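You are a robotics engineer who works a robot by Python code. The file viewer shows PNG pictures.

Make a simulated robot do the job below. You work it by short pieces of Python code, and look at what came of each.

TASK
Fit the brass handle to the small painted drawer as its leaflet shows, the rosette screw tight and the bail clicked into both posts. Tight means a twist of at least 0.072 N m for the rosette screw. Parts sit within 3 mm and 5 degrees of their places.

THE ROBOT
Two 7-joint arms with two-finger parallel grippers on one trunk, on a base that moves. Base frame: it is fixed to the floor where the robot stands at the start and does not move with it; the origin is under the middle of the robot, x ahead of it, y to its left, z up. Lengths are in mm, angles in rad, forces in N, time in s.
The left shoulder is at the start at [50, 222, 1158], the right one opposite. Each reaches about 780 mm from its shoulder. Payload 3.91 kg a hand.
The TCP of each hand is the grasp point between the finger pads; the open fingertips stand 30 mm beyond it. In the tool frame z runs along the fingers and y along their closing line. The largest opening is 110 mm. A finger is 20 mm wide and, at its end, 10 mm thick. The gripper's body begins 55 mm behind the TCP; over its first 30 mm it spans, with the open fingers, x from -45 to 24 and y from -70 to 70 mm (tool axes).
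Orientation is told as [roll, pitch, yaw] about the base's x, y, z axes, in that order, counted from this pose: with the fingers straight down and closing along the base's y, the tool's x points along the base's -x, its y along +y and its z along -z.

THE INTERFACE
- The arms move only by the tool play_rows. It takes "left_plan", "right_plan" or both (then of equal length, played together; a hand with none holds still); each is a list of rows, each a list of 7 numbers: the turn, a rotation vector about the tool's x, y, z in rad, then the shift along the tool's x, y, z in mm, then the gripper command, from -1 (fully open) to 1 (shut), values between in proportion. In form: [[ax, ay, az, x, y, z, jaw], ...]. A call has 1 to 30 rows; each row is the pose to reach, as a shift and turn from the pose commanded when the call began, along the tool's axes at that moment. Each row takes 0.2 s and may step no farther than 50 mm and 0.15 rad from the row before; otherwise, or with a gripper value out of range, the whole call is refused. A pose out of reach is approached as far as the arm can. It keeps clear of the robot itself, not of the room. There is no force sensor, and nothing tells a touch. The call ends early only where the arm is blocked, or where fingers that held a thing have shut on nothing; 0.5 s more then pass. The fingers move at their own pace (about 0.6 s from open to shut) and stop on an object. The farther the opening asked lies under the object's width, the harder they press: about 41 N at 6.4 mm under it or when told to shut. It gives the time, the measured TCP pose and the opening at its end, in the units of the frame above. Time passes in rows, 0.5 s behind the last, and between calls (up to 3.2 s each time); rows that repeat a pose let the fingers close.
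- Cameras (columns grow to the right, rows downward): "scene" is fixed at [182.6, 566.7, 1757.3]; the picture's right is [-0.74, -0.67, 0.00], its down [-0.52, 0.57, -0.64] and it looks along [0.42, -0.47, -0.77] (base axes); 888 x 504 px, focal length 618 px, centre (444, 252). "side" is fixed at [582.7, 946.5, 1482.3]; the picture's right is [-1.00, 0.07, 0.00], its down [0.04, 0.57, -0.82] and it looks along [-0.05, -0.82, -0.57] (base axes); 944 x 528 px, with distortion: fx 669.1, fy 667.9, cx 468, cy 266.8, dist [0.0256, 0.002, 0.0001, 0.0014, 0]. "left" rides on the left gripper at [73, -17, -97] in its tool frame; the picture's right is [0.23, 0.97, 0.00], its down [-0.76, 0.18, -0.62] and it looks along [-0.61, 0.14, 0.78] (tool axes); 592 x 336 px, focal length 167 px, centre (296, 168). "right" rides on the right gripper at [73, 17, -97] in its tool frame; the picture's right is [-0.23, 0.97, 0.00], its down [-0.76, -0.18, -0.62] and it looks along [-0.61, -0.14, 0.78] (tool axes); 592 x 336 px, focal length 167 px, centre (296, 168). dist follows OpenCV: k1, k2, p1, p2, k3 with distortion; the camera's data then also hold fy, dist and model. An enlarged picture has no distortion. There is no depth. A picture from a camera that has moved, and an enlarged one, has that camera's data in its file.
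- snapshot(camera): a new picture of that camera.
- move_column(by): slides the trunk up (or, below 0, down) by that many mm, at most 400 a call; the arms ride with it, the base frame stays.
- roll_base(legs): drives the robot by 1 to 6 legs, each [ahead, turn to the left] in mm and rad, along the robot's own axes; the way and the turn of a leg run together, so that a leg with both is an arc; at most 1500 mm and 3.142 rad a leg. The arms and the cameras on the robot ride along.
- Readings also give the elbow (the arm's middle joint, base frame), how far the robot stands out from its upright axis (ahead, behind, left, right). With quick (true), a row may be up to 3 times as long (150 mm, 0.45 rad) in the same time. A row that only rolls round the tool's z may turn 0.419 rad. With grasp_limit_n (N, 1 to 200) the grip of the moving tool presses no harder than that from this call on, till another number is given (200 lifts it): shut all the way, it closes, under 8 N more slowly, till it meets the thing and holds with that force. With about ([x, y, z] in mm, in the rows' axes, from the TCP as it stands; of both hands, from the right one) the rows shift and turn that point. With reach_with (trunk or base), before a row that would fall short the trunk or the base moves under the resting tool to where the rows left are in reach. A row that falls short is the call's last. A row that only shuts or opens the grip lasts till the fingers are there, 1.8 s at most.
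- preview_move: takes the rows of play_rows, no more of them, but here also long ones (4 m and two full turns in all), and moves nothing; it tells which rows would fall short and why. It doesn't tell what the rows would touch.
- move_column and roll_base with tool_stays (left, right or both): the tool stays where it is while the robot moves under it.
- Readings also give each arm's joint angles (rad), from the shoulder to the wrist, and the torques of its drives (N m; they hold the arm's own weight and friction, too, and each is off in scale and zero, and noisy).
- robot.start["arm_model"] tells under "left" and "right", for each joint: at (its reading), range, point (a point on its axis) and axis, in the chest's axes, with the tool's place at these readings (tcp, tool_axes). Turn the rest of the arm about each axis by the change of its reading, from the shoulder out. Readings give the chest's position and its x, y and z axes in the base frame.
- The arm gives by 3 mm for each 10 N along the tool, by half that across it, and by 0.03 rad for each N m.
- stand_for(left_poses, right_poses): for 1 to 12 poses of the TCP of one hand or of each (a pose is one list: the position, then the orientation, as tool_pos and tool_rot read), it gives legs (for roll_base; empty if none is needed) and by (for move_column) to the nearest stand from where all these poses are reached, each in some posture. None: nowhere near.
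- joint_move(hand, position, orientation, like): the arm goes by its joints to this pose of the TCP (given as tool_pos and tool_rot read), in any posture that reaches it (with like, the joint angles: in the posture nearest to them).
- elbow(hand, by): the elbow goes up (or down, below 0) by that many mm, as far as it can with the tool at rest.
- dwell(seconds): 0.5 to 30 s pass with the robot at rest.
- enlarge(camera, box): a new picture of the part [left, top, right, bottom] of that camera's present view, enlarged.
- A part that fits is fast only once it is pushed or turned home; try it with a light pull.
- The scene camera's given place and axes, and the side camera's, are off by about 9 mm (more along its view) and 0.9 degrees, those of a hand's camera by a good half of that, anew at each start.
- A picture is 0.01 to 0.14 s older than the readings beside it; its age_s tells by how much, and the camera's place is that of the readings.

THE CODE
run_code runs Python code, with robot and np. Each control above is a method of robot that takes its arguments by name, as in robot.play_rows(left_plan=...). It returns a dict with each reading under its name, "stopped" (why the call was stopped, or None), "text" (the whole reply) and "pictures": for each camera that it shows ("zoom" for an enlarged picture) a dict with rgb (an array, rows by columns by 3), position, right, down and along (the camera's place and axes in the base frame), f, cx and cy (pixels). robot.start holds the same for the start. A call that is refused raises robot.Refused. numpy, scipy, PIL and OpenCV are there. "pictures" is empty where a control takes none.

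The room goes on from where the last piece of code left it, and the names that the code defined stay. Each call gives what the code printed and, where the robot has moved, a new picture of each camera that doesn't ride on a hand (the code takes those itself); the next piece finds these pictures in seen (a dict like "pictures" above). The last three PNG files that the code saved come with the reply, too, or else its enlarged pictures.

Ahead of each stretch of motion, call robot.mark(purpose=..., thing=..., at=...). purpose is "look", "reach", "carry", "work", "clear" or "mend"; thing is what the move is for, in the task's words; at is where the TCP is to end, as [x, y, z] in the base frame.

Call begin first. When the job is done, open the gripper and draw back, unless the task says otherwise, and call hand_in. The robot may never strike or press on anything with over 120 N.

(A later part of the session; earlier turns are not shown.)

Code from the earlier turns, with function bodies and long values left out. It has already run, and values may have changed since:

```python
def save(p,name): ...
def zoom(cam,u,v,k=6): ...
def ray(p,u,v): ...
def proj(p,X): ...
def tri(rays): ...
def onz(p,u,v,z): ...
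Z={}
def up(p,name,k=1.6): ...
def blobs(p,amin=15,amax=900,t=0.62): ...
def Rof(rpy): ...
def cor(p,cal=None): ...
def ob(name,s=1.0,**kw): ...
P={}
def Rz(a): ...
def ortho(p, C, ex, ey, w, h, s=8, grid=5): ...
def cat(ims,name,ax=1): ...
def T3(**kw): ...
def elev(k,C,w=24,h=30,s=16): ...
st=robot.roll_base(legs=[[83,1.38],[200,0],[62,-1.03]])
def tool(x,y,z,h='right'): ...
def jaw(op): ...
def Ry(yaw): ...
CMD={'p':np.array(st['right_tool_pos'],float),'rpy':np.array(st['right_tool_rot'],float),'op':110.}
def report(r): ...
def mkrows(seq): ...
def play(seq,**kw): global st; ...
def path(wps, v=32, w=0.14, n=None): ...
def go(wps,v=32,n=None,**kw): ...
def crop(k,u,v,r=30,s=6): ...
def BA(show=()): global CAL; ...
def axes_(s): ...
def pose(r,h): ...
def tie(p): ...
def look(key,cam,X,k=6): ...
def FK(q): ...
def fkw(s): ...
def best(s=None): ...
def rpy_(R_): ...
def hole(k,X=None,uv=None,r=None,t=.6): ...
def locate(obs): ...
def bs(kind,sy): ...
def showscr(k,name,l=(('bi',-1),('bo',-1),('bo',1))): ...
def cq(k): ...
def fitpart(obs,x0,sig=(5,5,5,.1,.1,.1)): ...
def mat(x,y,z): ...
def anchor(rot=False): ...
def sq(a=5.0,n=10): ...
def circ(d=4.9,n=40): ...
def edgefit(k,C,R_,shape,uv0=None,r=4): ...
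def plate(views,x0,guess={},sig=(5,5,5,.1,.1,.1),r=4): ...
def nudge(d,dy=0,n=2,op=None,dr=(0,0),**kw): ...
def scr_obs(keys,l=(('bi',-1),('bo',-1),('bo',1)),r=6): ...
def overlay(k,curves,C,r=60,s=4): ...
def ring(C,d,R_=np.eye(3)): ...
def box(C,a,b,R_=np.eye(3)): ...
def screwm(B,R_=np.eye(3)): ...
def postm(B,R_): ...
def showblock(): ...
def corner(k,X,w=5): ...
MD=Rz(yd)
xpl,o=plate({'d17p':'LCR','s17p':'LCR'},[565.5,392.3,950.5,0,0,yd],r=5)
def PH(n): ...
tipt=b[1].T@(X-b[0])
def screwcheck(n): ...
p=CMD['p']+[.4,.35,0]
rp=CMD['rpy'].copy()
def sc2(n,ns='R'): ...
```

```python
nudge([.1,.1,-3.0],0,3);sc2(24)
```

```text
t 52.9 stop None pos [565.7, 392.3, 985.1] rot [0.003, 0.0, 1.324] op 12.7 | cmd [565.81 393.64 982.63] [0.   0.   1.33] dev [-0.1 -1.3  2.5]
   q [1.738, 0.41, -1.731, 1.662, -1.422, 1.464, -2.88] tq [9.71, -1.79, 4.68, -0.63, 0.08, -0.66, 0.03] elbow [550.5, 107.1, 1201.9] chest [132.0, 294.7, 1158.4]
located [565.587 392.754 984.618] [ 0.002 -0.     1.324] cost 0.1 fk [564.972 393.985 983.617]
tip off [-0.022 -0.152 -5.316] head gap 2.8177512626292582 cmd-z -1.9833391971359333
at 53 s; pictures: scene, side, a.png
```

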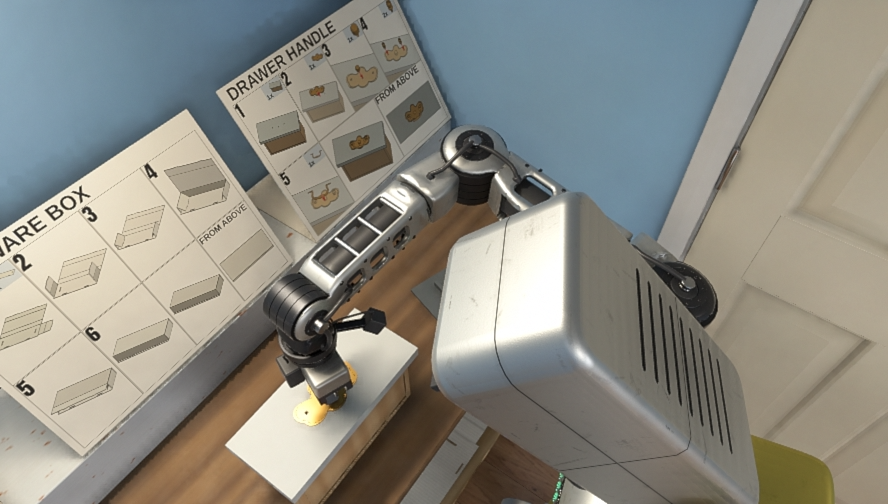

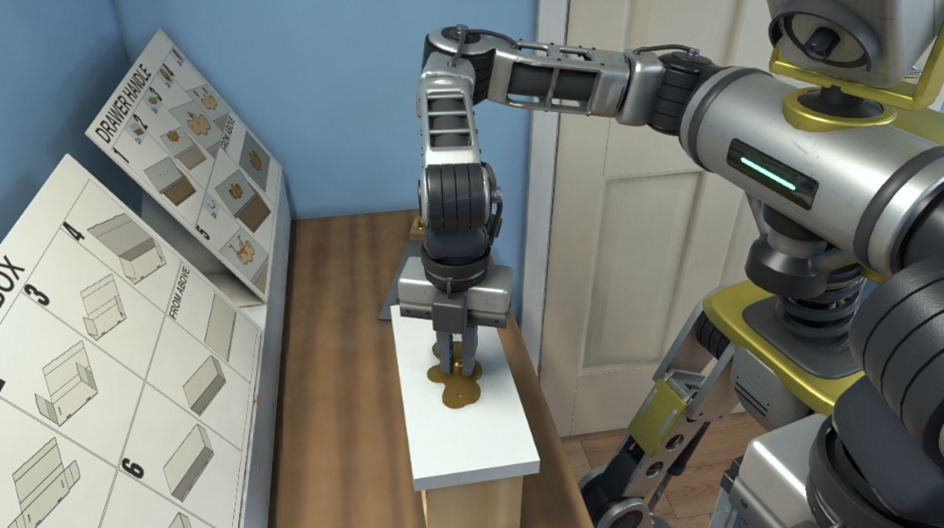

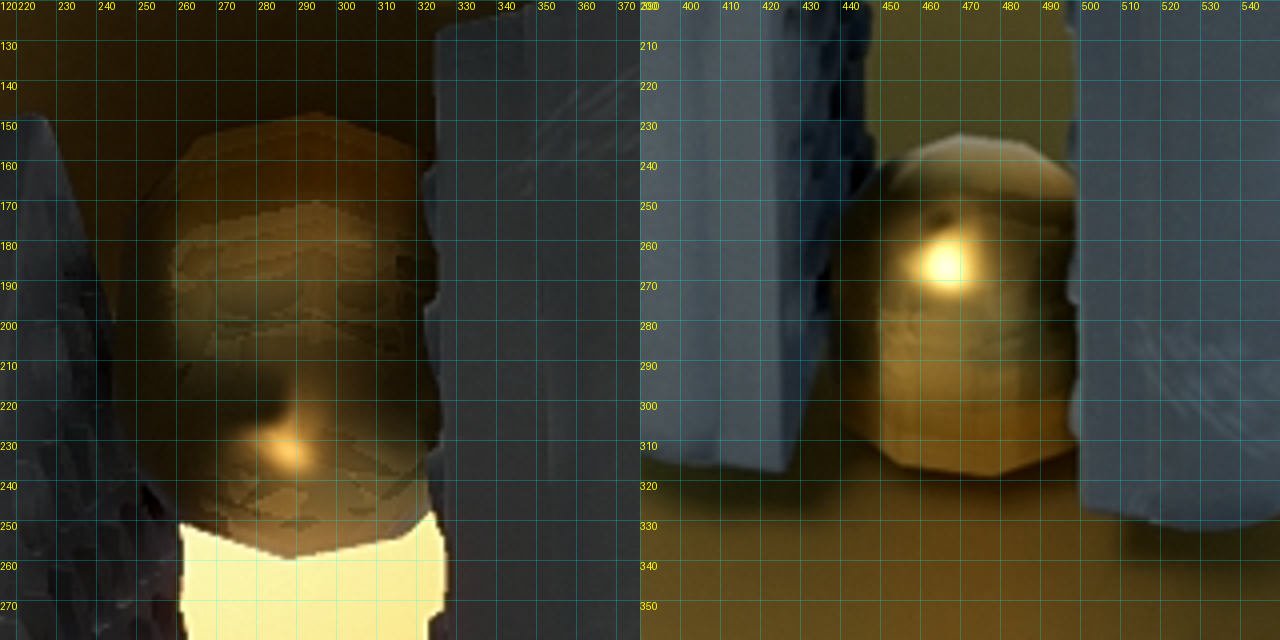

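```python
def turn(dy,step=.36,op=None,**kw):
    n=int(np.ceil(abs(dy)/step));return nudge([0,0,0],dy,n,op=op,**kw)
turn(-2.88,grasp_limit_n=14);sc2(25,'L')
```

```text
t 54.9 stop None pos [565.4, 392.1, 984.3] rot [0.002, 0.0, -1.546] op 12.9 | cmd [565.81 393.64 982.63] [ 0.    0.   -1.55] dev [-0.4 -1.5  1.7]
   q [1.873, 0.379, -1.904, 1.665, -1.307, 1.335, -0.031] tq [11.12, -0.21, 4.35, -0.99, 0.02, -0.31, 0.06] elbow [546.0, 111.0, 1238.4] chest [130.3, 294.9, 1157.1]
located [565.58  393.024 984.348] [ 0.002  0.    -1.547] cost 0.3 fk [565.379 393.646 983.546]
tip off [ 0.082  0.585 -5.585] head gap 2.5481761294380476 cmd-z -1.7137640639447227
at 55 s; pictures: scene, side, a.png
```

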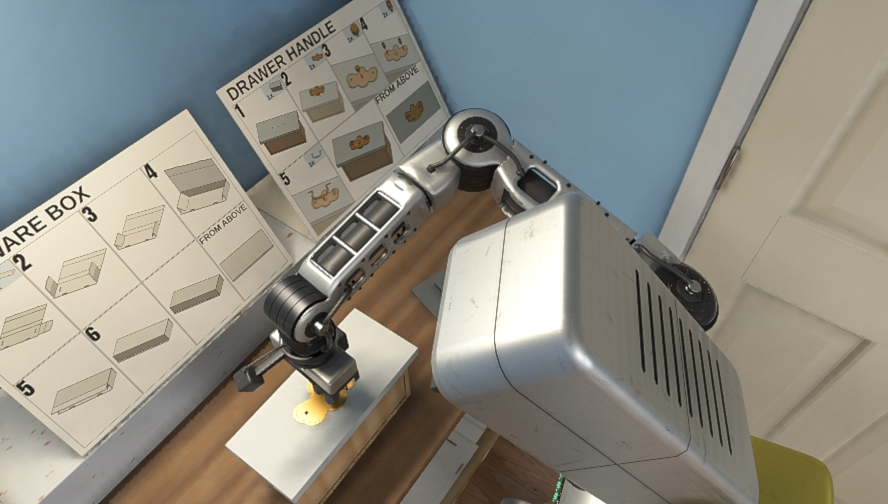

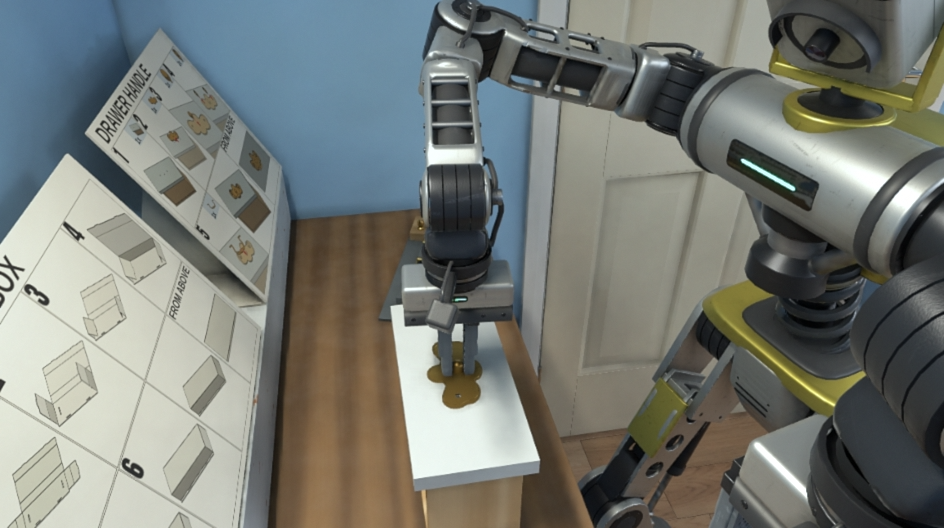

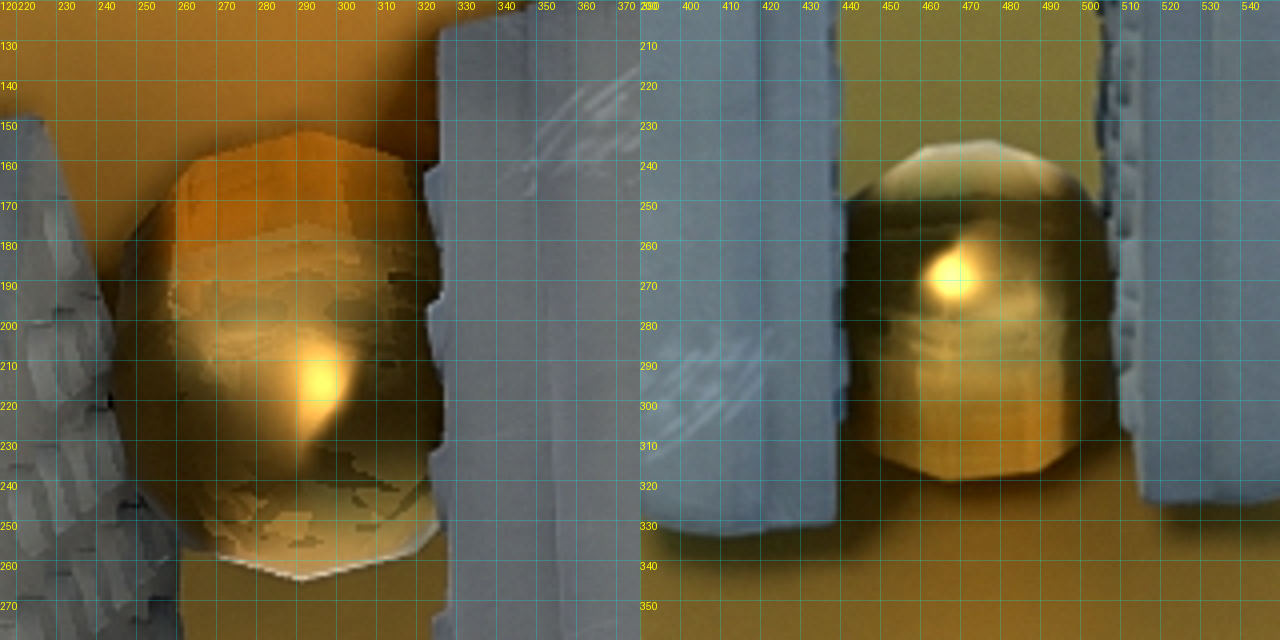

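```python
def turn(dy,d=(0,0,0),step=.37,op=None,**kw):
    n=int(np.ceil(abs(dy)/step));return nudge(d,dy,n,op=op,**kw)
try: turn(-2.92,(-.1,-.5,-.2),grasp_limit_n=18)
except robot.Refused as e: print(e)
else: sc2(26,'R')
```

```text
t 56.9 stop None pos [564.8, 392.6, 983.1] rot [-0.005, 0.001, 1.817] op 12.8 | cmd [565.71 393.14 982.43] [ 0.    0.   -4.47] dev [-0.9 -0.5  0.7]
   q [2.079, 0.278, -2.183, 1.667, -1.079, 1.119, 2.801] tq [11.01, -0.93, 4.62, -1.93, 0.25, -0.52, 0.01] elbow [524.2, 130.1, 1290.0] chest [131.6, 293.7, 1158.4]
located [565.357 392.444 983.196] [-0.005  0.001  1.817] cost 2.5 fk [565.402 393.481 981.925]
tip off [ 0.157 -0.463 -6.737] head gap 1.3956826645380715 cmd-z -0.7612705990447921
at 57 s; pictures: scene, side, a.png
```

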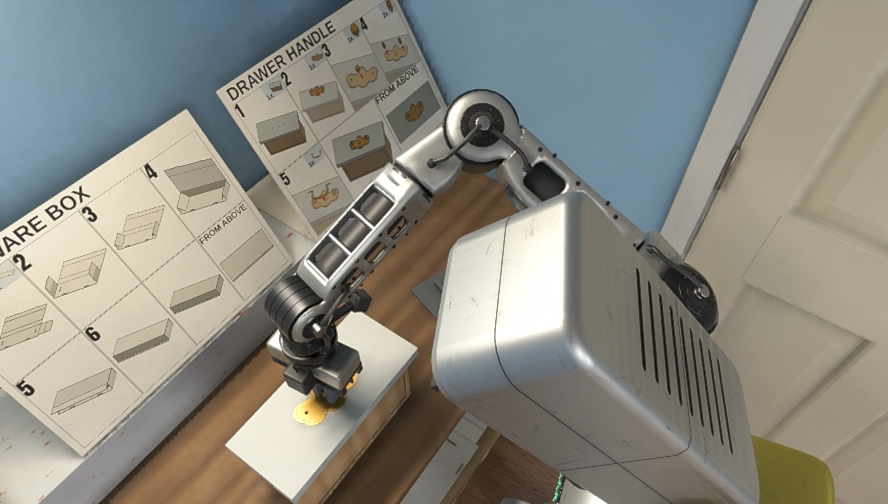

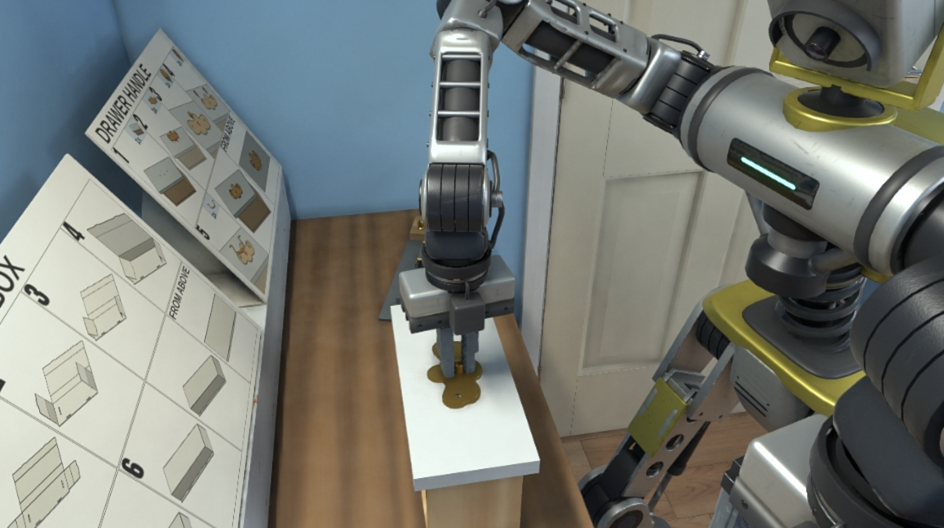

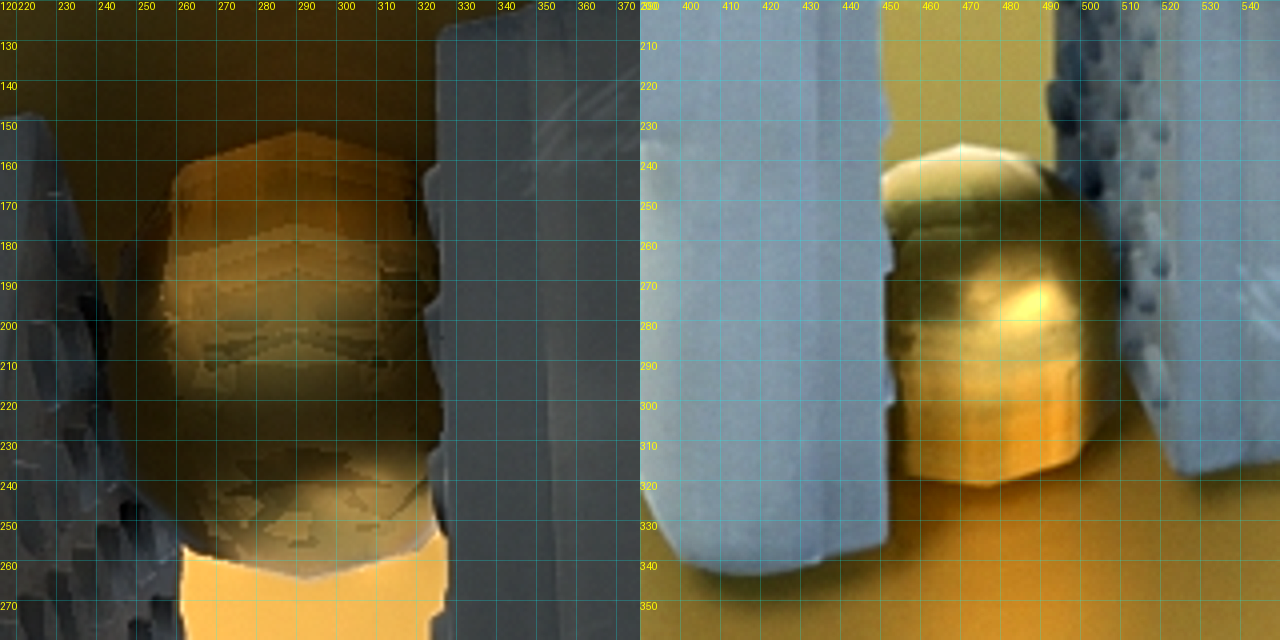

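```python
q=cq('d26');dv=q['position']-P['hC'];dv[2]=0;dv/=np.linalg.norm(dv)
print([(g,proj(q,P['hC']+[0,0,2+g]+7*dv).round(1)) for g in(0,1,2,3)])
look('s26','scene',P['hC']);x,o=plate({'d26':'L','s26':'L'},xpl,sig=(.3,.3,.1,.001,.001,.1),r=6)
nudge([0,0,.3],0,1,op=20)
turn(5.655,step=.41);sc2(27,'R')
```

```text
[(0, array([473.1, 329.3])), (1, array([473.1, 325.5])), (2, array([473. , 321.6])), (3, array([473. , 317.7]))]
[('d26', (474.3, 450.4)), ('s26', (315.0, 357.4))]
part [565.61  392.46  950.598   0.001   0.004   0.118] cost 1.2
offsets from drawer holes [array([ 0.03, -0.19,  2.05]), array([ 0.1 , -0.23,  2.06]), array([ 0.19, -0.21,  1.96])] dyaw 0.0021
t 57.7 stop None pos [566.7, 394.9, 981.7] rot [0.002, 0.005, 1.814] op 22.4 | cmd [565.71 393.14 982.73] [ 0.    0.   -4.47] dev [ 1.   1.8 -1. ]
   q [2.072, 0.271, -2.182, 1.653, -1.073, 1.126, 2.798] tq [12.14, 1.11, 4.74, -2.3, -0.05, 0.02, 0.03] elbow [522.7, 136.1, 1286.0] chest [131.8, 294.0, 1158.4]
t 61.0 stop None pos [565.7, 393.3, 983.8] rot [0.0, -0.001, 1.187] op 19.1 | cmd [565.71 393.14 982.73] [0.    0.    1.185] dev [-0.   0.2  1.1]
   q [1.745, 0.408, -1.742, 1.663, -1.421, 1.456, -2.744] tq [12.96, 0.68, 5.98, -0.97, -0.1, 0.04, -0.04] elbow [549.3, 104.8, 1202.6] chest [132.5, 295.6, 1157.6]
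located [565.657 392.929 982.96 ] [-0.001 -0.001  1.188] cost 4.8 fk [565.435 394.04  982.916]
tip off [ 0.145  0.036 -6.973] head gap 1.1604235537872682 cmd-z -0.22601148829403428
at 61 s; pictures: scene, side, a.png
```

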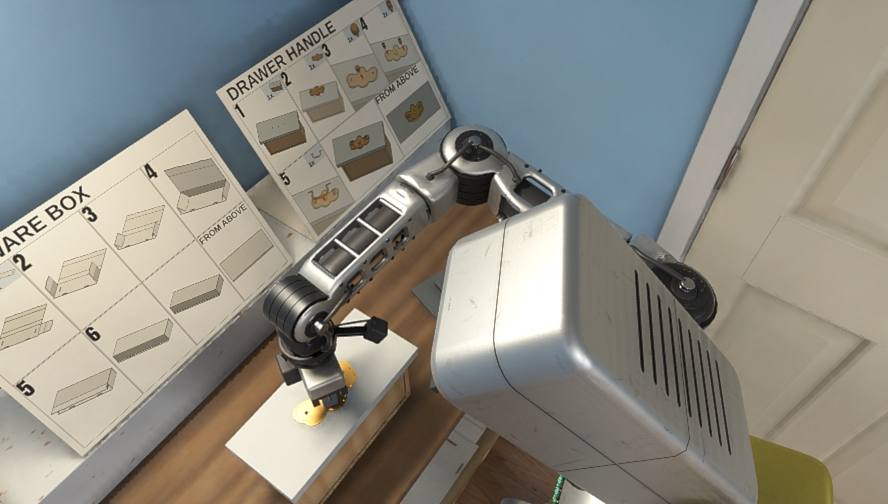

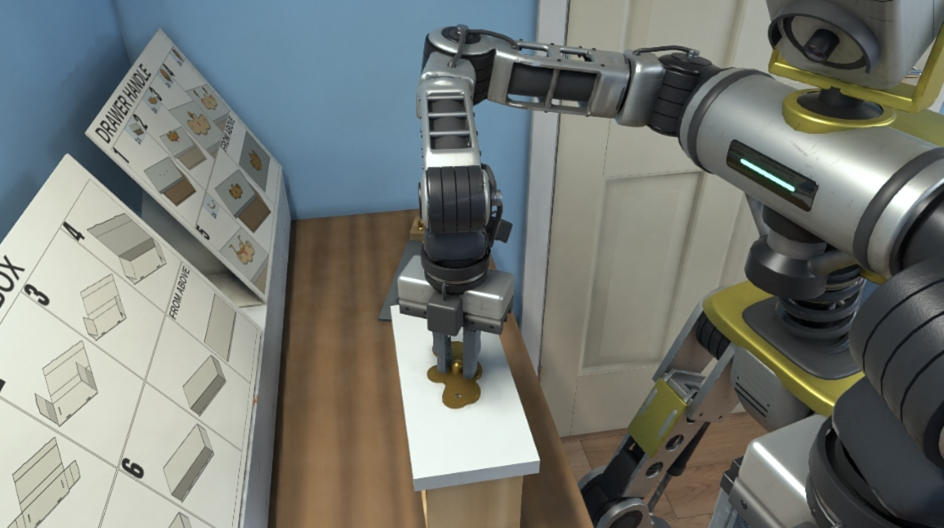

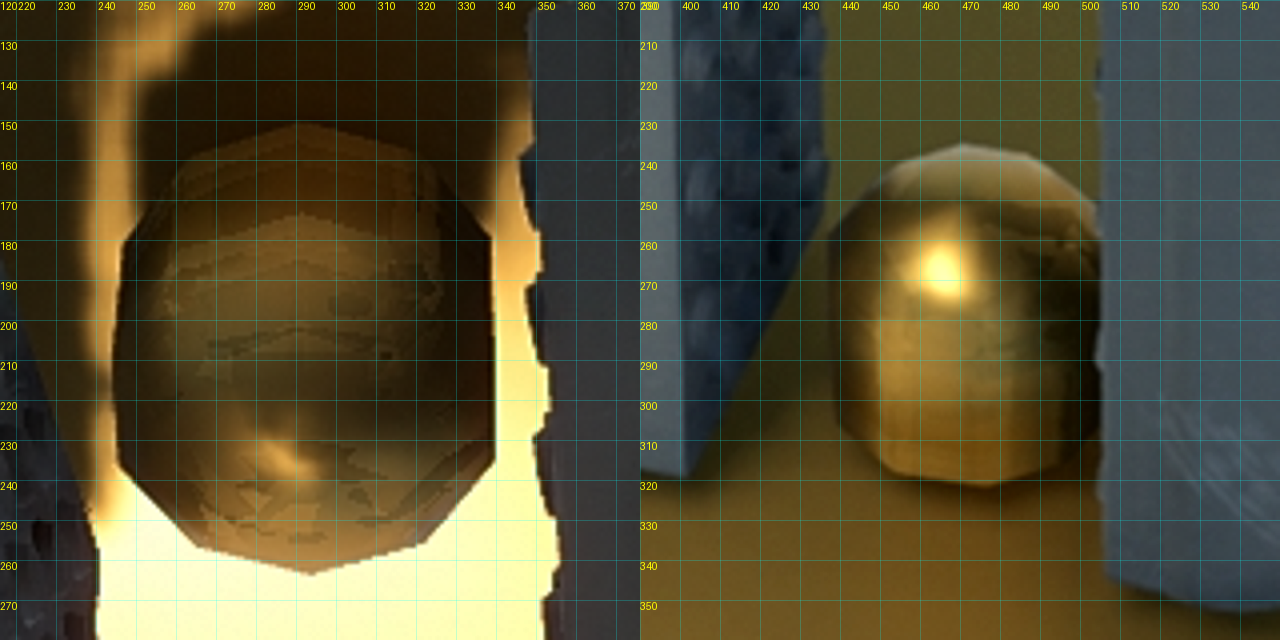

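```python
def stroke(dy,dz,step=.38,close=True,**kw):
    p0=CMD['p'].copy();r0=CMD['rpy'].copy();n=int(np.ceil(abs(dy)/step))
    return play(([(p0,r0,0)] if close else [])+[(p0+[0,0,dz*(i+1)/n],r0+[0,0,dy*(i+1)/n],0) for i in range(n)],**kw)
def rewind(dy,dz):
    p0=CMD['p'].copy();r0=CMD['rpy'].copy();n=int(np.ceil(abs(dy)/.41))
    return play([(p0+[0,0,dz],r0,21)]+[(p0+[0,0,dz],r0+[0,0,dy*(i+1)/n],21) for i in range(n)])
def platecheck(n):
    look('s%d'%n,'scene',P['hC']);return plate({'d%d'%n:'L','s%d'%n:'L'},xpl,sig=(.3,.3,.1,.001,.001,.1),r=7)
stroke(-5.655,-.6,grasp_limit_n=20);sc2(28,'R');platecheck(28);
```

```text
t 64.8 stop None pos [565.6, 392.2, 982.2] rot [-0.001, -0.005, 1.811] op 12.7 | cmd [565.71 393.14 982.13] [ 0.    0.   -4.47] dev [-0.1 -0.9  0.1]
   q [2.077, 0.279, -2.182, 1.665, -1.073, 1.119, 2.801] tq [12.06, 0.18, 4.27, -3.06, -0.31, -0.26, 0.05] elbow [524.0, 131.9, 1291.1] chest [132.0, 295.4, 1157.7]
located [565.478 392.856 981.856] [ 0.    -0.005  1.81 ] cost 2.1 fk [564.809 393.766 981.732]
tip off [ 0.028  0.129 -8.078] head gap 0.055733412997483356 cmd-z 0.2786786524957279
[('d28', (476.1, 456.0)), ('s28', (315.2, 357.6))]
part [565.623 392.907 950.375   0.      0.004   0.123] cost 60.3
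offsets from drawer holes [array([-0.16,  0.26,  1.8 ]), array([0.11, 0.21, 1.84]), array([0.39, 0.29, 1.77])] dyaw 0.0072
at 65 s; pictures: scene, side, a.png
```

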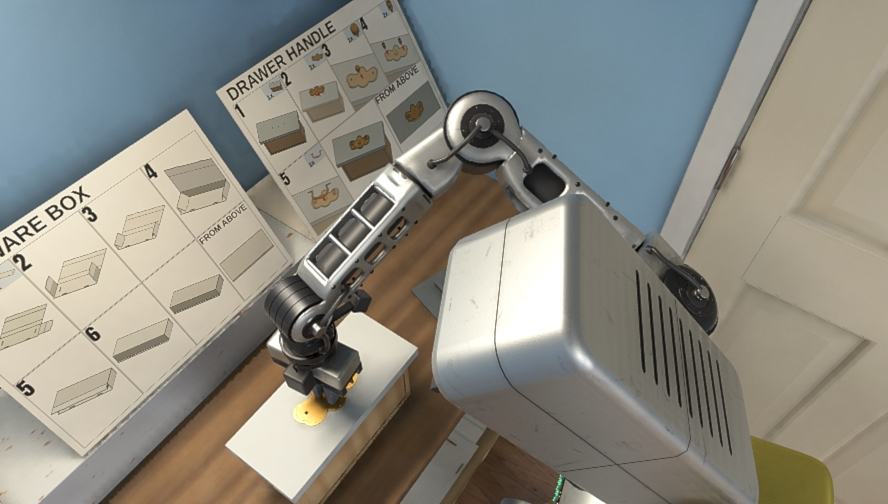

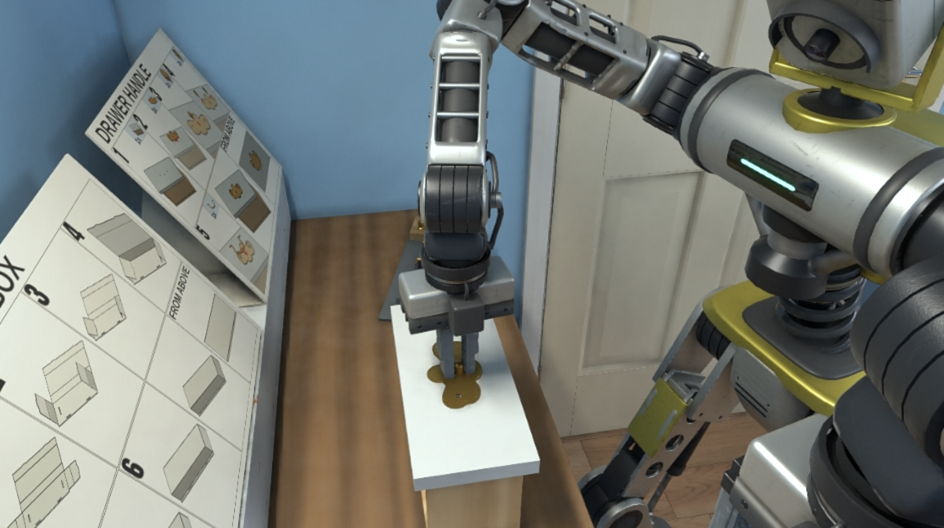

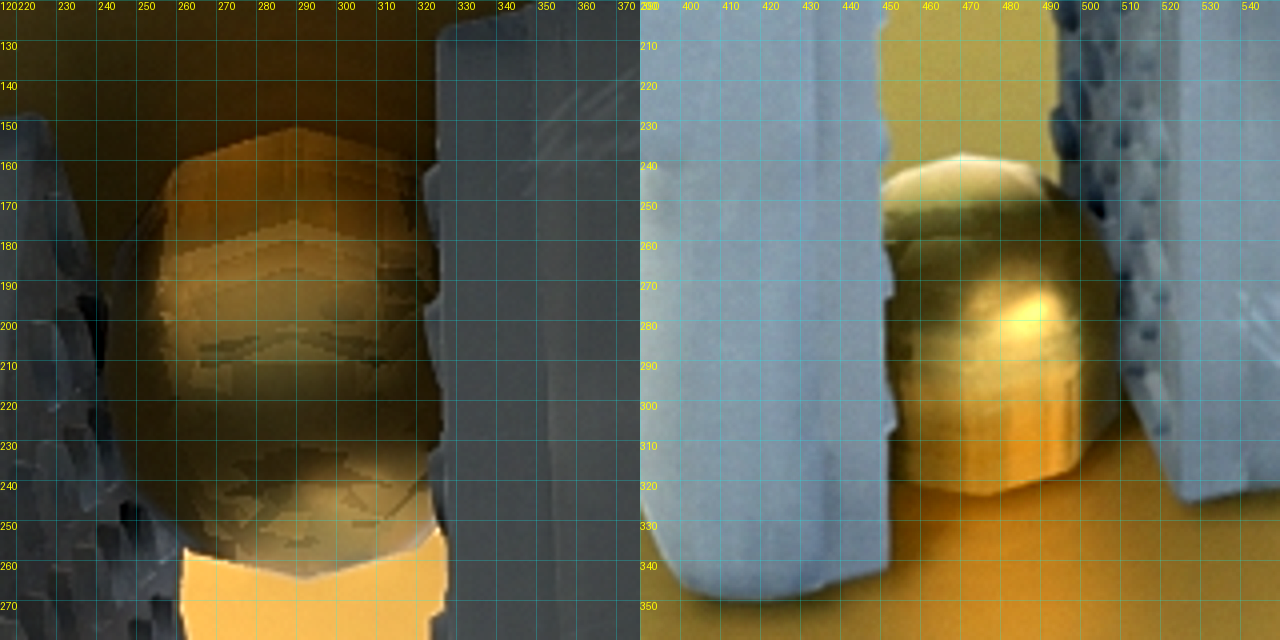

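```python
def platecheck(n):
    look('s%d'%n,'scene',P['hC']);return plate({'s%d'%n:'L'},xpl,sig=(.1,.3,.03,.001,.001,.1),r=5)
rewind(5.655,.6);stroke(-5.655,-.4);sc2(29,'R');platecheck(29);
```

```text
t 68.7 stop None pos [566.9, 392.5, 982.2] rot [0.007, -0.002, 1.184] op 20.8 | cmd [565.71 393.14 982.73] [0.    0.    1.185] dev [ 1.2 -0.6 -0.5]
   q [1.724, 0.415, -1.721, 1.663, -1.435, 1.47, -2.74] tq [12.22, -0.34, 5.95, -1.19, -0.01, 0.01, -0.02] elbow [551.1, 104.2, 1197.6] chest [132.0, 295.0, 1159.1]
t 73.0 stop None pos [566.5, 392.2, 980.9] rot [0.001, -0.006, 1.811] op 12.8 | cmd [565.71 393.14 982.33] [ 0.    0.   -4.47] dev [ 0.8 -0.9 -1.4]
   q [2.073, 0.284, -2.176, 1.665, -1.079, 1.122, 2.803] tq [12.34, 0.78, 5.1, -2.78, 0.13, -0.15, -0.06] elbow [522.9, 128.1, 1286.7] chest [132.3, 294.6, 1157.6]
located [565.463 392.528 981.246] [ 0.001 -0.006  1.811] cost 2.7 fk [565.395 393.69  982.034]
tip off [-0.054 -0.176 -8.688] head gap -0.5539935427260616 cmd-z 1.0884056082193183
[('s29', (314.6, 358.2))]
part [565.604 392.557 950.639   0.001   0.004   0.121] cost 1.3
offsets from drawer holes [array([-0.09, -0.09,  2.1 ]), array([ 0.1 , -0.14,  2.1 ]), array([ 0.28, -0.08,  2.  ])] dyaw 0.0049
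at 73 s; pictures: scene, side, a.png
```

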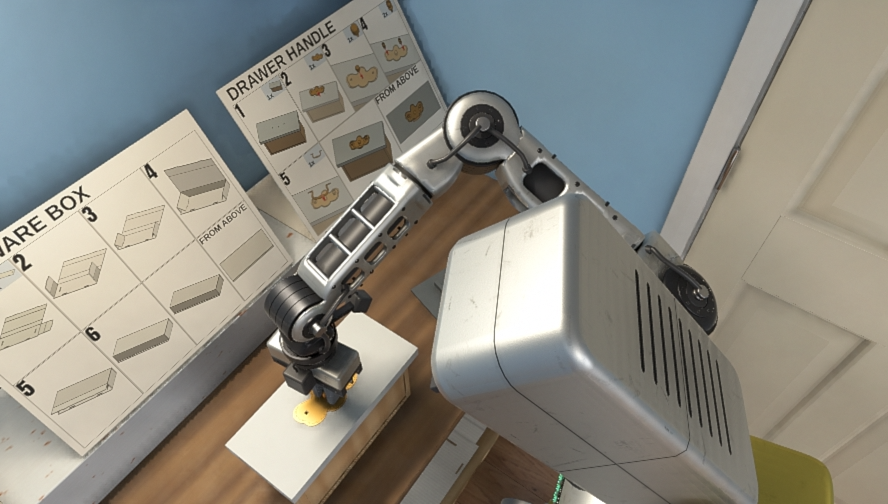

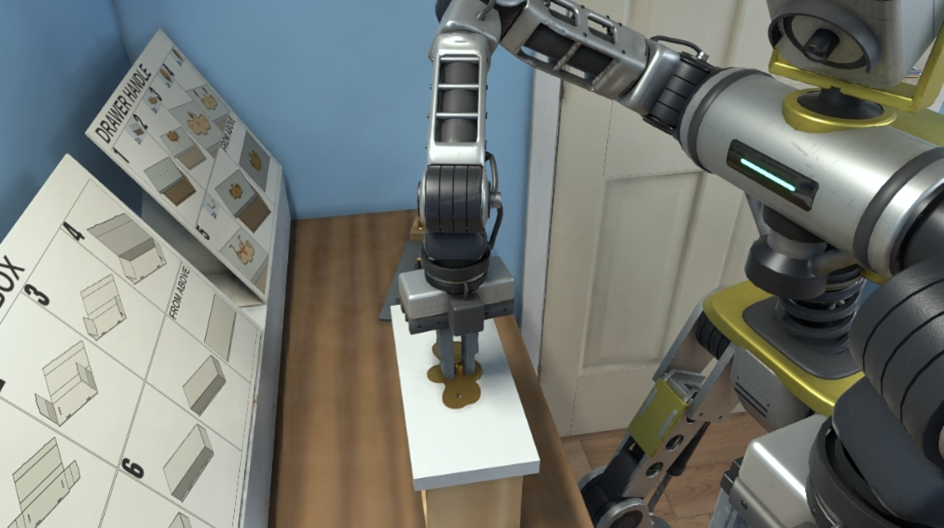

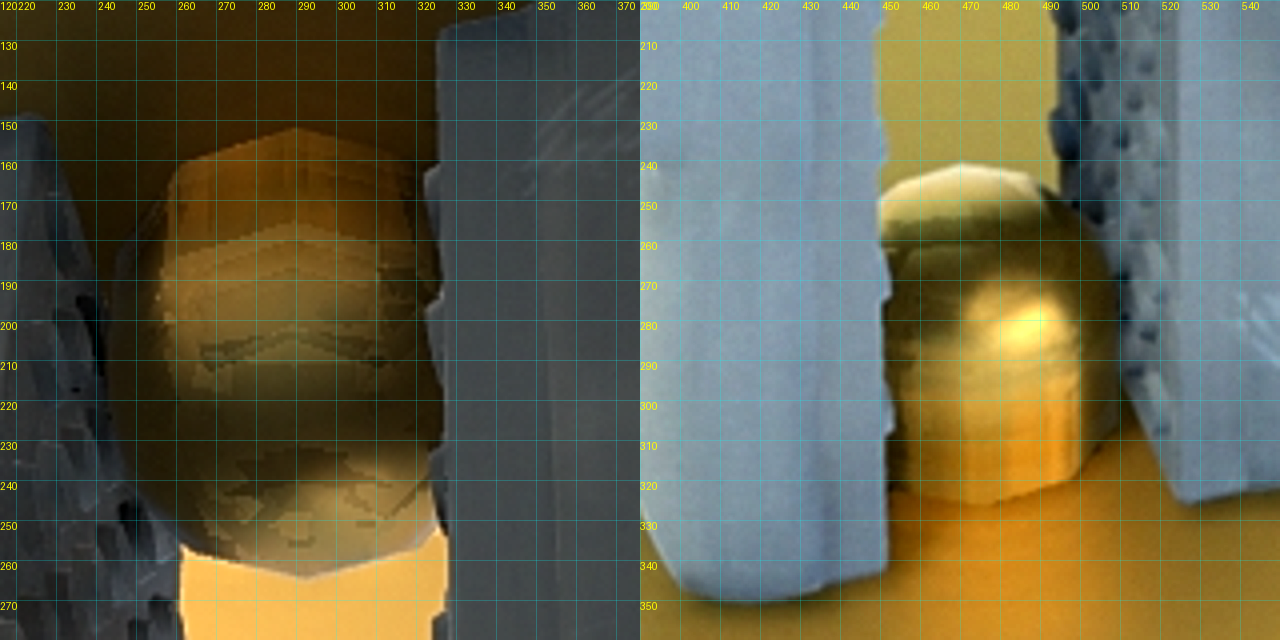

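```python
rewind(5.655,.9);stroke(-2.75,-.1,grasp_limit_n=14);sc2(30,'L');platecheck(30);
```

```text
t 76.7 stop None pos [565.7, 393.4, 981.8] rot [0.003, -0.002, 1.19] op 20.9 | cmd [565.71 393.14 983.23] [0.    0.    1.185] dev [-0.   0.3 -1.4]
   q [1.721, 0.415, -1.716, 1.665, -1.44, 1.473, -2.74] tq [12.63, 0.49, 5.97, -0.49, 0.0, 0.08, 0.02] elbow [550.1, 105.5, 1197.4] chest [132.2, 295.0, 1159.2]
t 79.6 stop None pos [565.7, 393.6, 981.4] rot [-0.002, -0.001, -1.573] op 13.0 | cmd [565.71 393.14 983.13] [ 0.     0.    -1.565] dev [-0.   0.5 -1.7]
   q [1.841, 0.387, -1.869, 1.662, -1.332, 1.361, -0.002] tq [13.09, 0.66, 6.11, -1.45, -0.3, -0.53, 0.03] elbow [547.7, 110.7, 1226.8] chest [132.4, 294.9, 1156.5]
located [565.792 392.64  982.861] [-0.003 -0.    -1.573] cost 3.1 fk [565.378 393.59  981.828]
tip off [ 0.117  0.193 -7.072] head gap 1.0606781910863674 cmd-z 0.2737338744068438
[('s30', (314.4, 358.2))]
part [565.604 392.584 950.639   0.001   0.004   0.12 ] cost 1.5
offsets from drawer holes [array([-0.05, -0.06,  2.1 ]), array([ 0.1 , -0.11,  2.1 ]), array([ 0.25, -0.06,  2.  ])] dyaw 0.004
at 80 s; pictures: scene, side, a.png
```

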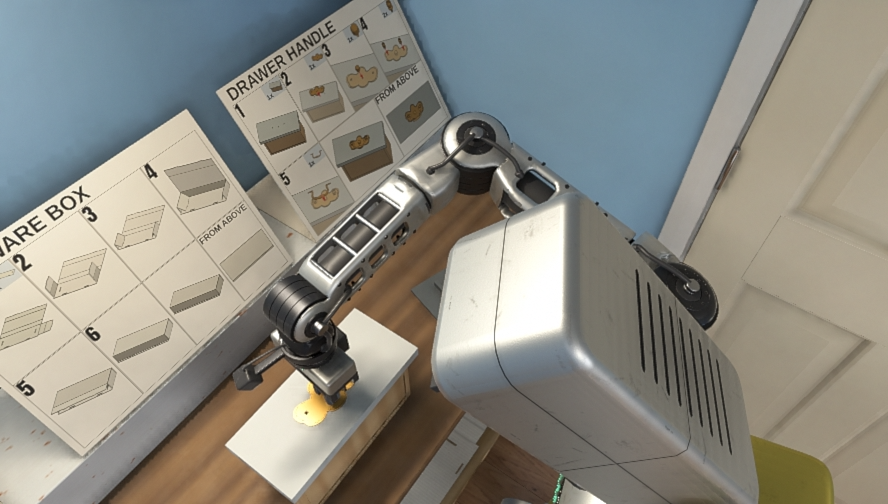

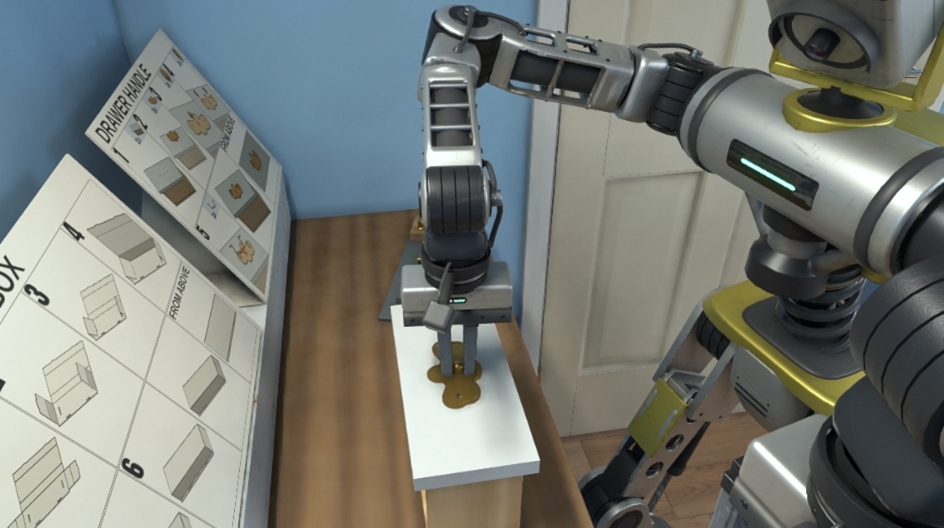

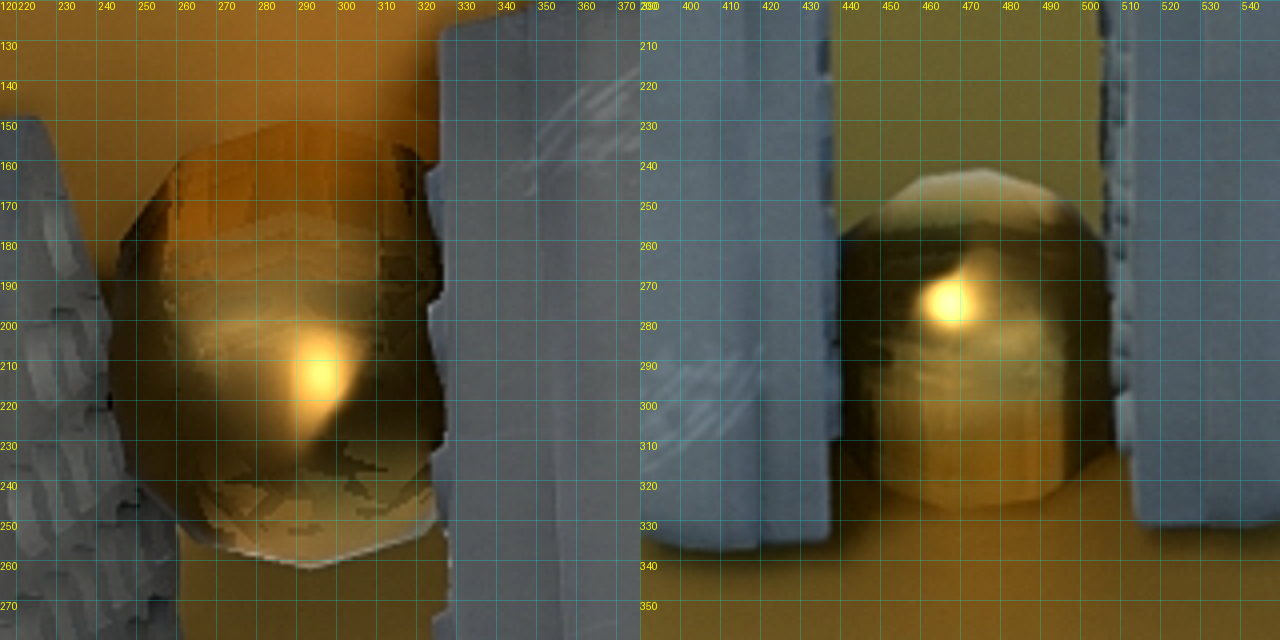

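```python
def steps(n,dy,thr=.10,tag=31):
    ims=[]
    for i in range(n):
        stroke(dy,-.06,step=.25,close=False)
        k='r%d_%d'%(tag,i);look(k,'right',tool(0,0,38),6);ims.append(crop(k,292,205,60,3))
        if st['right_joint torques'][6]>thr or st['stopped']:break
    cat(ims,'b.png')
steps(4,-.725)
look('d31','side',P['hC']+[0,0,12]);cat([crop('d31',470,280,80,4)],'a.png');platecheck(31);
```

```text
t 80.7 stop None pos [565.8, 393.6, 981.3] rot [-0.002, -0.003, -2.29] op 13.0 | cmd [565.71 393.14 983.07] [ 0.    0.   -2.29] dev [ 0.1  0.5 -1.8]
   q [1.885, 0.374, -1.925, 1.662, -1.29, 1.318, 0.705] tq [11.88, -0.28, 5.3, -2.08, -0.11, -0.11, 0.01] elbow [544.8, 113.8, 1239.5] chest [132.4, 294.9, 1156.5]
t 81.6 stop None pos [564.9, 391.5, 982.0] rot [-0.002, -0.002, -3.015] op 13.0 | cmd [565.71 393.14 983.01] [ 0.     0.    -3.015] dev [-0.8 -1.6 -1. ]
   q [1.943, 0.354, -2.002, 1.665, -1.232, 1.258, 1.41] tq [12.87, 0.01, 5.15, -1.67, -0.02, -0.08, 0.01] elbow [539.7, 119.6, 1249.6] chest [132.6, 295.0, 1156.6]
t 82.6 stop None pos [564.9, 391.5, 981.9] rot [0.006, -0.002, 2.54] op 13.0 | cmd [565.71 393.14 982.95] [ 0.    0.   -3.74] dev [-0.8 -1.6 -1.1]
   q [1.988, 0.328, -2.063, 1.66, -1.18, 1.215, 2.119] tq [12.66, -0.71, 5.72, -2.25, 0.1, -0.7, -0.03] elbow [535.6, 123.7, 1265.4] chest [132.6, 294.7, 1156.6]
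t 83.5 stop None pos [564.7, 391.5, 981.8] rot [-0.005, 0.004, 1.817] op 12.9 | cmd [565.71 393.14 982.89] [ 0.     0.    -4.465] dev [-1.  -1.6 -1.1]
   q [2.063, 0.286, -2.161, 1.667, -1.101, 1.138, 2.812] tq [12.26, -0.38, 5.62, -1.84, 0.32, -0.38, 0.01] elbow [525.1, 131.0, 1287.9] chest [132.7, 294.9, 1156.5]
[('s31', (314.4, 358.0))]
part [565.604 392.558 950.639   0.001   0.004   0.119] cost 1.3
offsets from drawer holes [array([-0.01, -0.09,  2.1 ]), array([ 0.1 , -0.13,  2.1 ]), array([ 0.21, -0.1 ,  2.  ])] dyaw 0.003
at 84 s; pictures: scene, side, b.png, a.png
```

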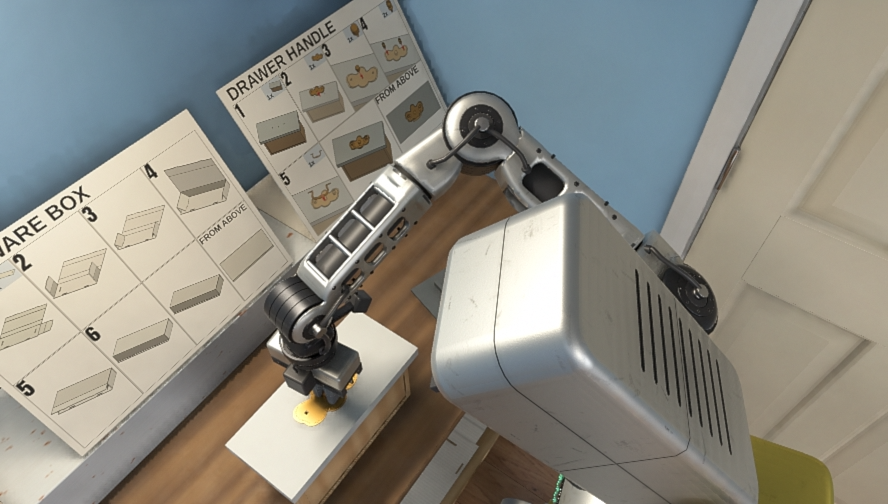

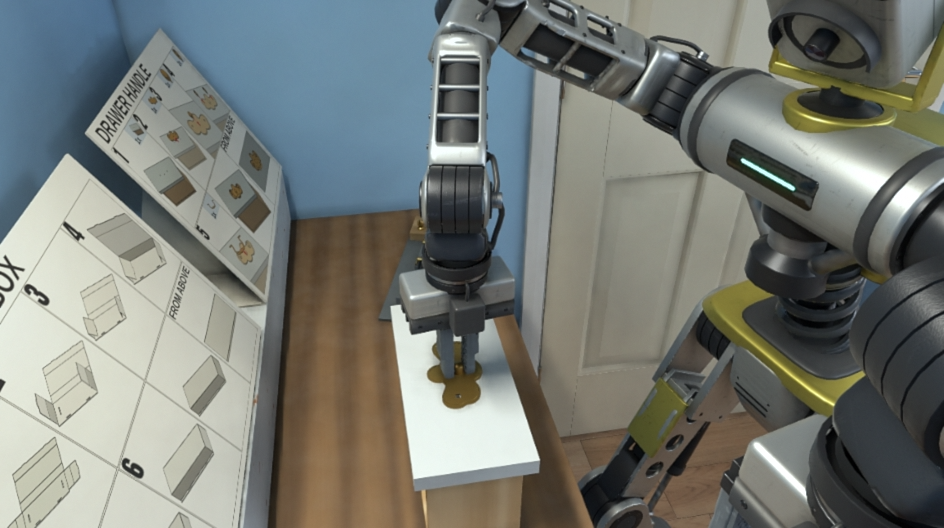

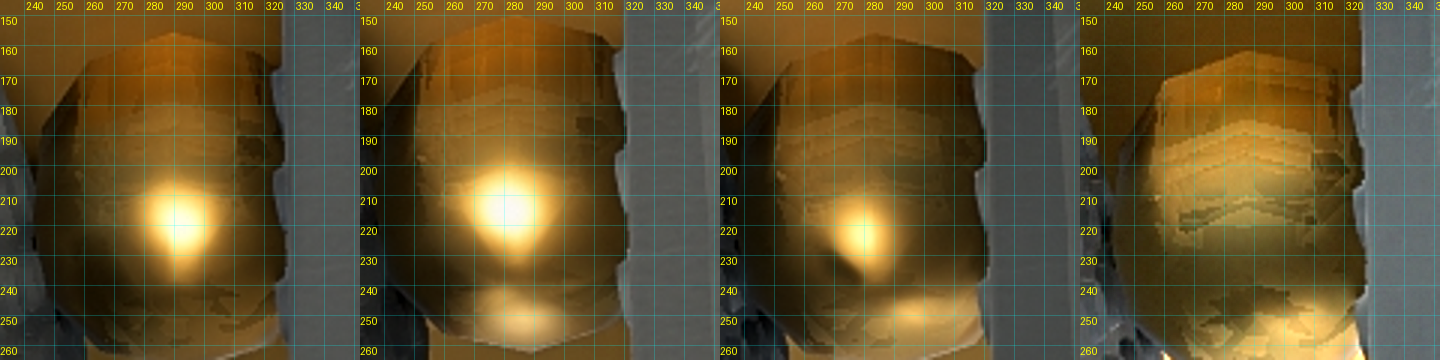

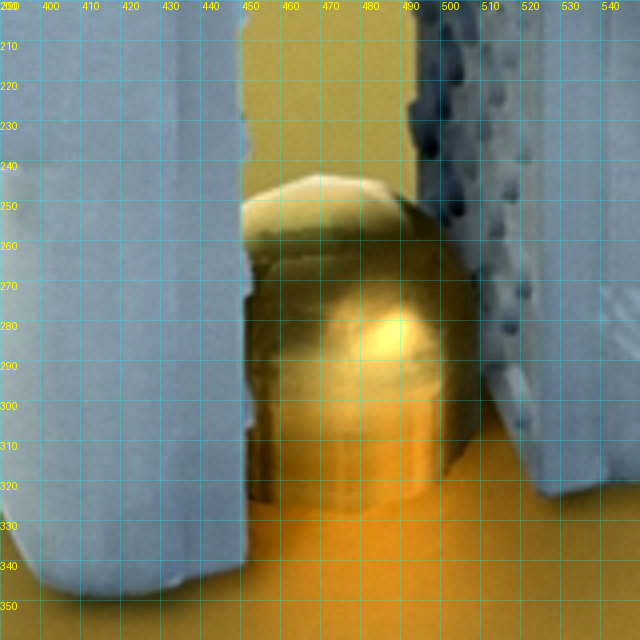

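```python
def hz(k,box=None):
    r=robot.enlarge(camera='right',box=box or HB);p=r['pictures']['zoom'];p['cam']='right';p['st']=st;Z[k]=tie(p);return p
HB=[242,120,341,176]
def steps(n,dy,thr=.10,tag=31):
    ims=[]
    for i in range(n):
        stroke(dy,-.03,step=.2,close=False)
        k='r%d_%d'%(tag,i);hz(k);ims.append(crop(k,*HUV,70,3))
        if st['right_joint torques'][6]>thr or st['stopped']:break
    cat(ims[-4:],'b.png')
hz('t');HUV=proj(cor(Z['t']),tool(0,0,26));print(HUV)
rewind(5.655,-.1);stroke(-1.4,-.1,step=.3)
if st['right_joint torques'][6]<.1: steps(4,-.38,.085,32)
look('d32','side',P['hC']+[0,0,12]);cat([crop('d32',470,280,80,4)],'a.png');platecheck(32);
```

```text
[304.01  180.628]
t 87.2 stop None pos [564.3, 392.8, 982.3] rot [0.001, -0.001, 1.192] op 20.9 | cmd [565.71 393.14 982.79] [0.   0.   1.19] dev [-1.4 -0.3 -0.5]
   q [1.717, 0.41, -1.712, 1.662, -1.443, 1.477, -2.742] tq [12.69, -0.43, 6.03, -0.64, 0.0, 0.06, 0.04] elbow [552.2, 106.8, 1195.2] chest [132.6, 295.0, 1156.9]
t 89.6 stop None pos [567.3, 393.2, 980.7] rot [-0.001, 0.003, -0.216] op 13.0 | cmd [565.71 393.14 982.69] [ 0.    0.   -0.21] dev [ 1.6  0.1 -2. ]
   q [1.772, 0.403, -1.782, 1.66, -1.395, 1.426, -1.347] tq [12.67, -1.5, 6.29, -0.47, 0.29, -0.28, 0.03] elbow [550.8, 106.7, 1208.5] chest [132.8, 294.8, 1157.0]
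t 90.4 stop None pos [567.1, 393.1, 980.7] rot [-0.005, -0.003, -0.595] op 13.0 | cmd [565.71 393.14 982.66] [ 0.    0.   -0.59] dev [ 1.4 -0.  -2. ]
   q [1.805, 0.394, -1.826, 1.66, -1.367, 1.398, -0.97] tq [12.7, -1.6, 6.45, -0.56, 0.42, -0.6, -0.05] elbow [547.9, 109.6, 1216.8] chest [132.8, 294.7, 1156.9]
t 91.1 stop None pos [565.4, 392.0, 982.1] rot [-0.003, 0.0, -0.975] op 13.0 | cmd [565.71 393.14 982.63] [ 0.    0.   -0.97] dev [-0.3 -1.1 -0.5]
   q [1.815, 0.393, -1.84, 1.662, -1.356, 1.384, -0.592] tq [12.66, 0.49, 6.98, -1.95, -0.01, -0.42, -0.04] elbow [549.8, 108.9, 1220.3] chest [132.6, 294.7, 1156.8]
t 91.9 stop None pos [565.3, 392.4, 982.1] rot [-0.002, -0.002, -1.351] op 13.1 | cmd [565.71 393.14 982.6 ] [ 0.    0.   -1.35] dev [-0.4 -0.7 -0.5]
   q [1.827, 0.389, -1.854, 1.662, -1.346, 1.372, -0.222] tq [14.31, 0.61, 7.03, -1.71, -0.35, -0.52, 0.04] elbow [547.1, 109.2, 1224.1] chest [132.6, 294.8, 1156.8]
t 92.8 stop None pos [566.3, 392.8, 982.1] rot [-0.002, -0.001, -1.733] op 13.1 | cmd [565.71 393.14 982.57] [ 0.    0.   -1.73] dev [ 0.6 -0.3 -0.5]
   q [1.854, 0.382, -1.89, 1.662, -1.319, 1.342, 0.155] tq [13.06, 0.03, 5.84, -1.84, -0.09, -0.07, 0.09] elbow [546.3, 110.8, 1231.6] chest [131.8, 295.7, 1158.2]
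[('s32', (312.0, 360.4))]
part [565.606 393.188 950.638   0.001   0.004   0.12 ] cost 11.8
offsets from drawer holes [array([-0.05,  0.54,  2.1 ]), array([0.1, 0.5, 2.1]), array([0.25, 0.54, 2.  ])] dyaw 0.0039
at 93 s; pictures: scene, side, b.png, a.png
```

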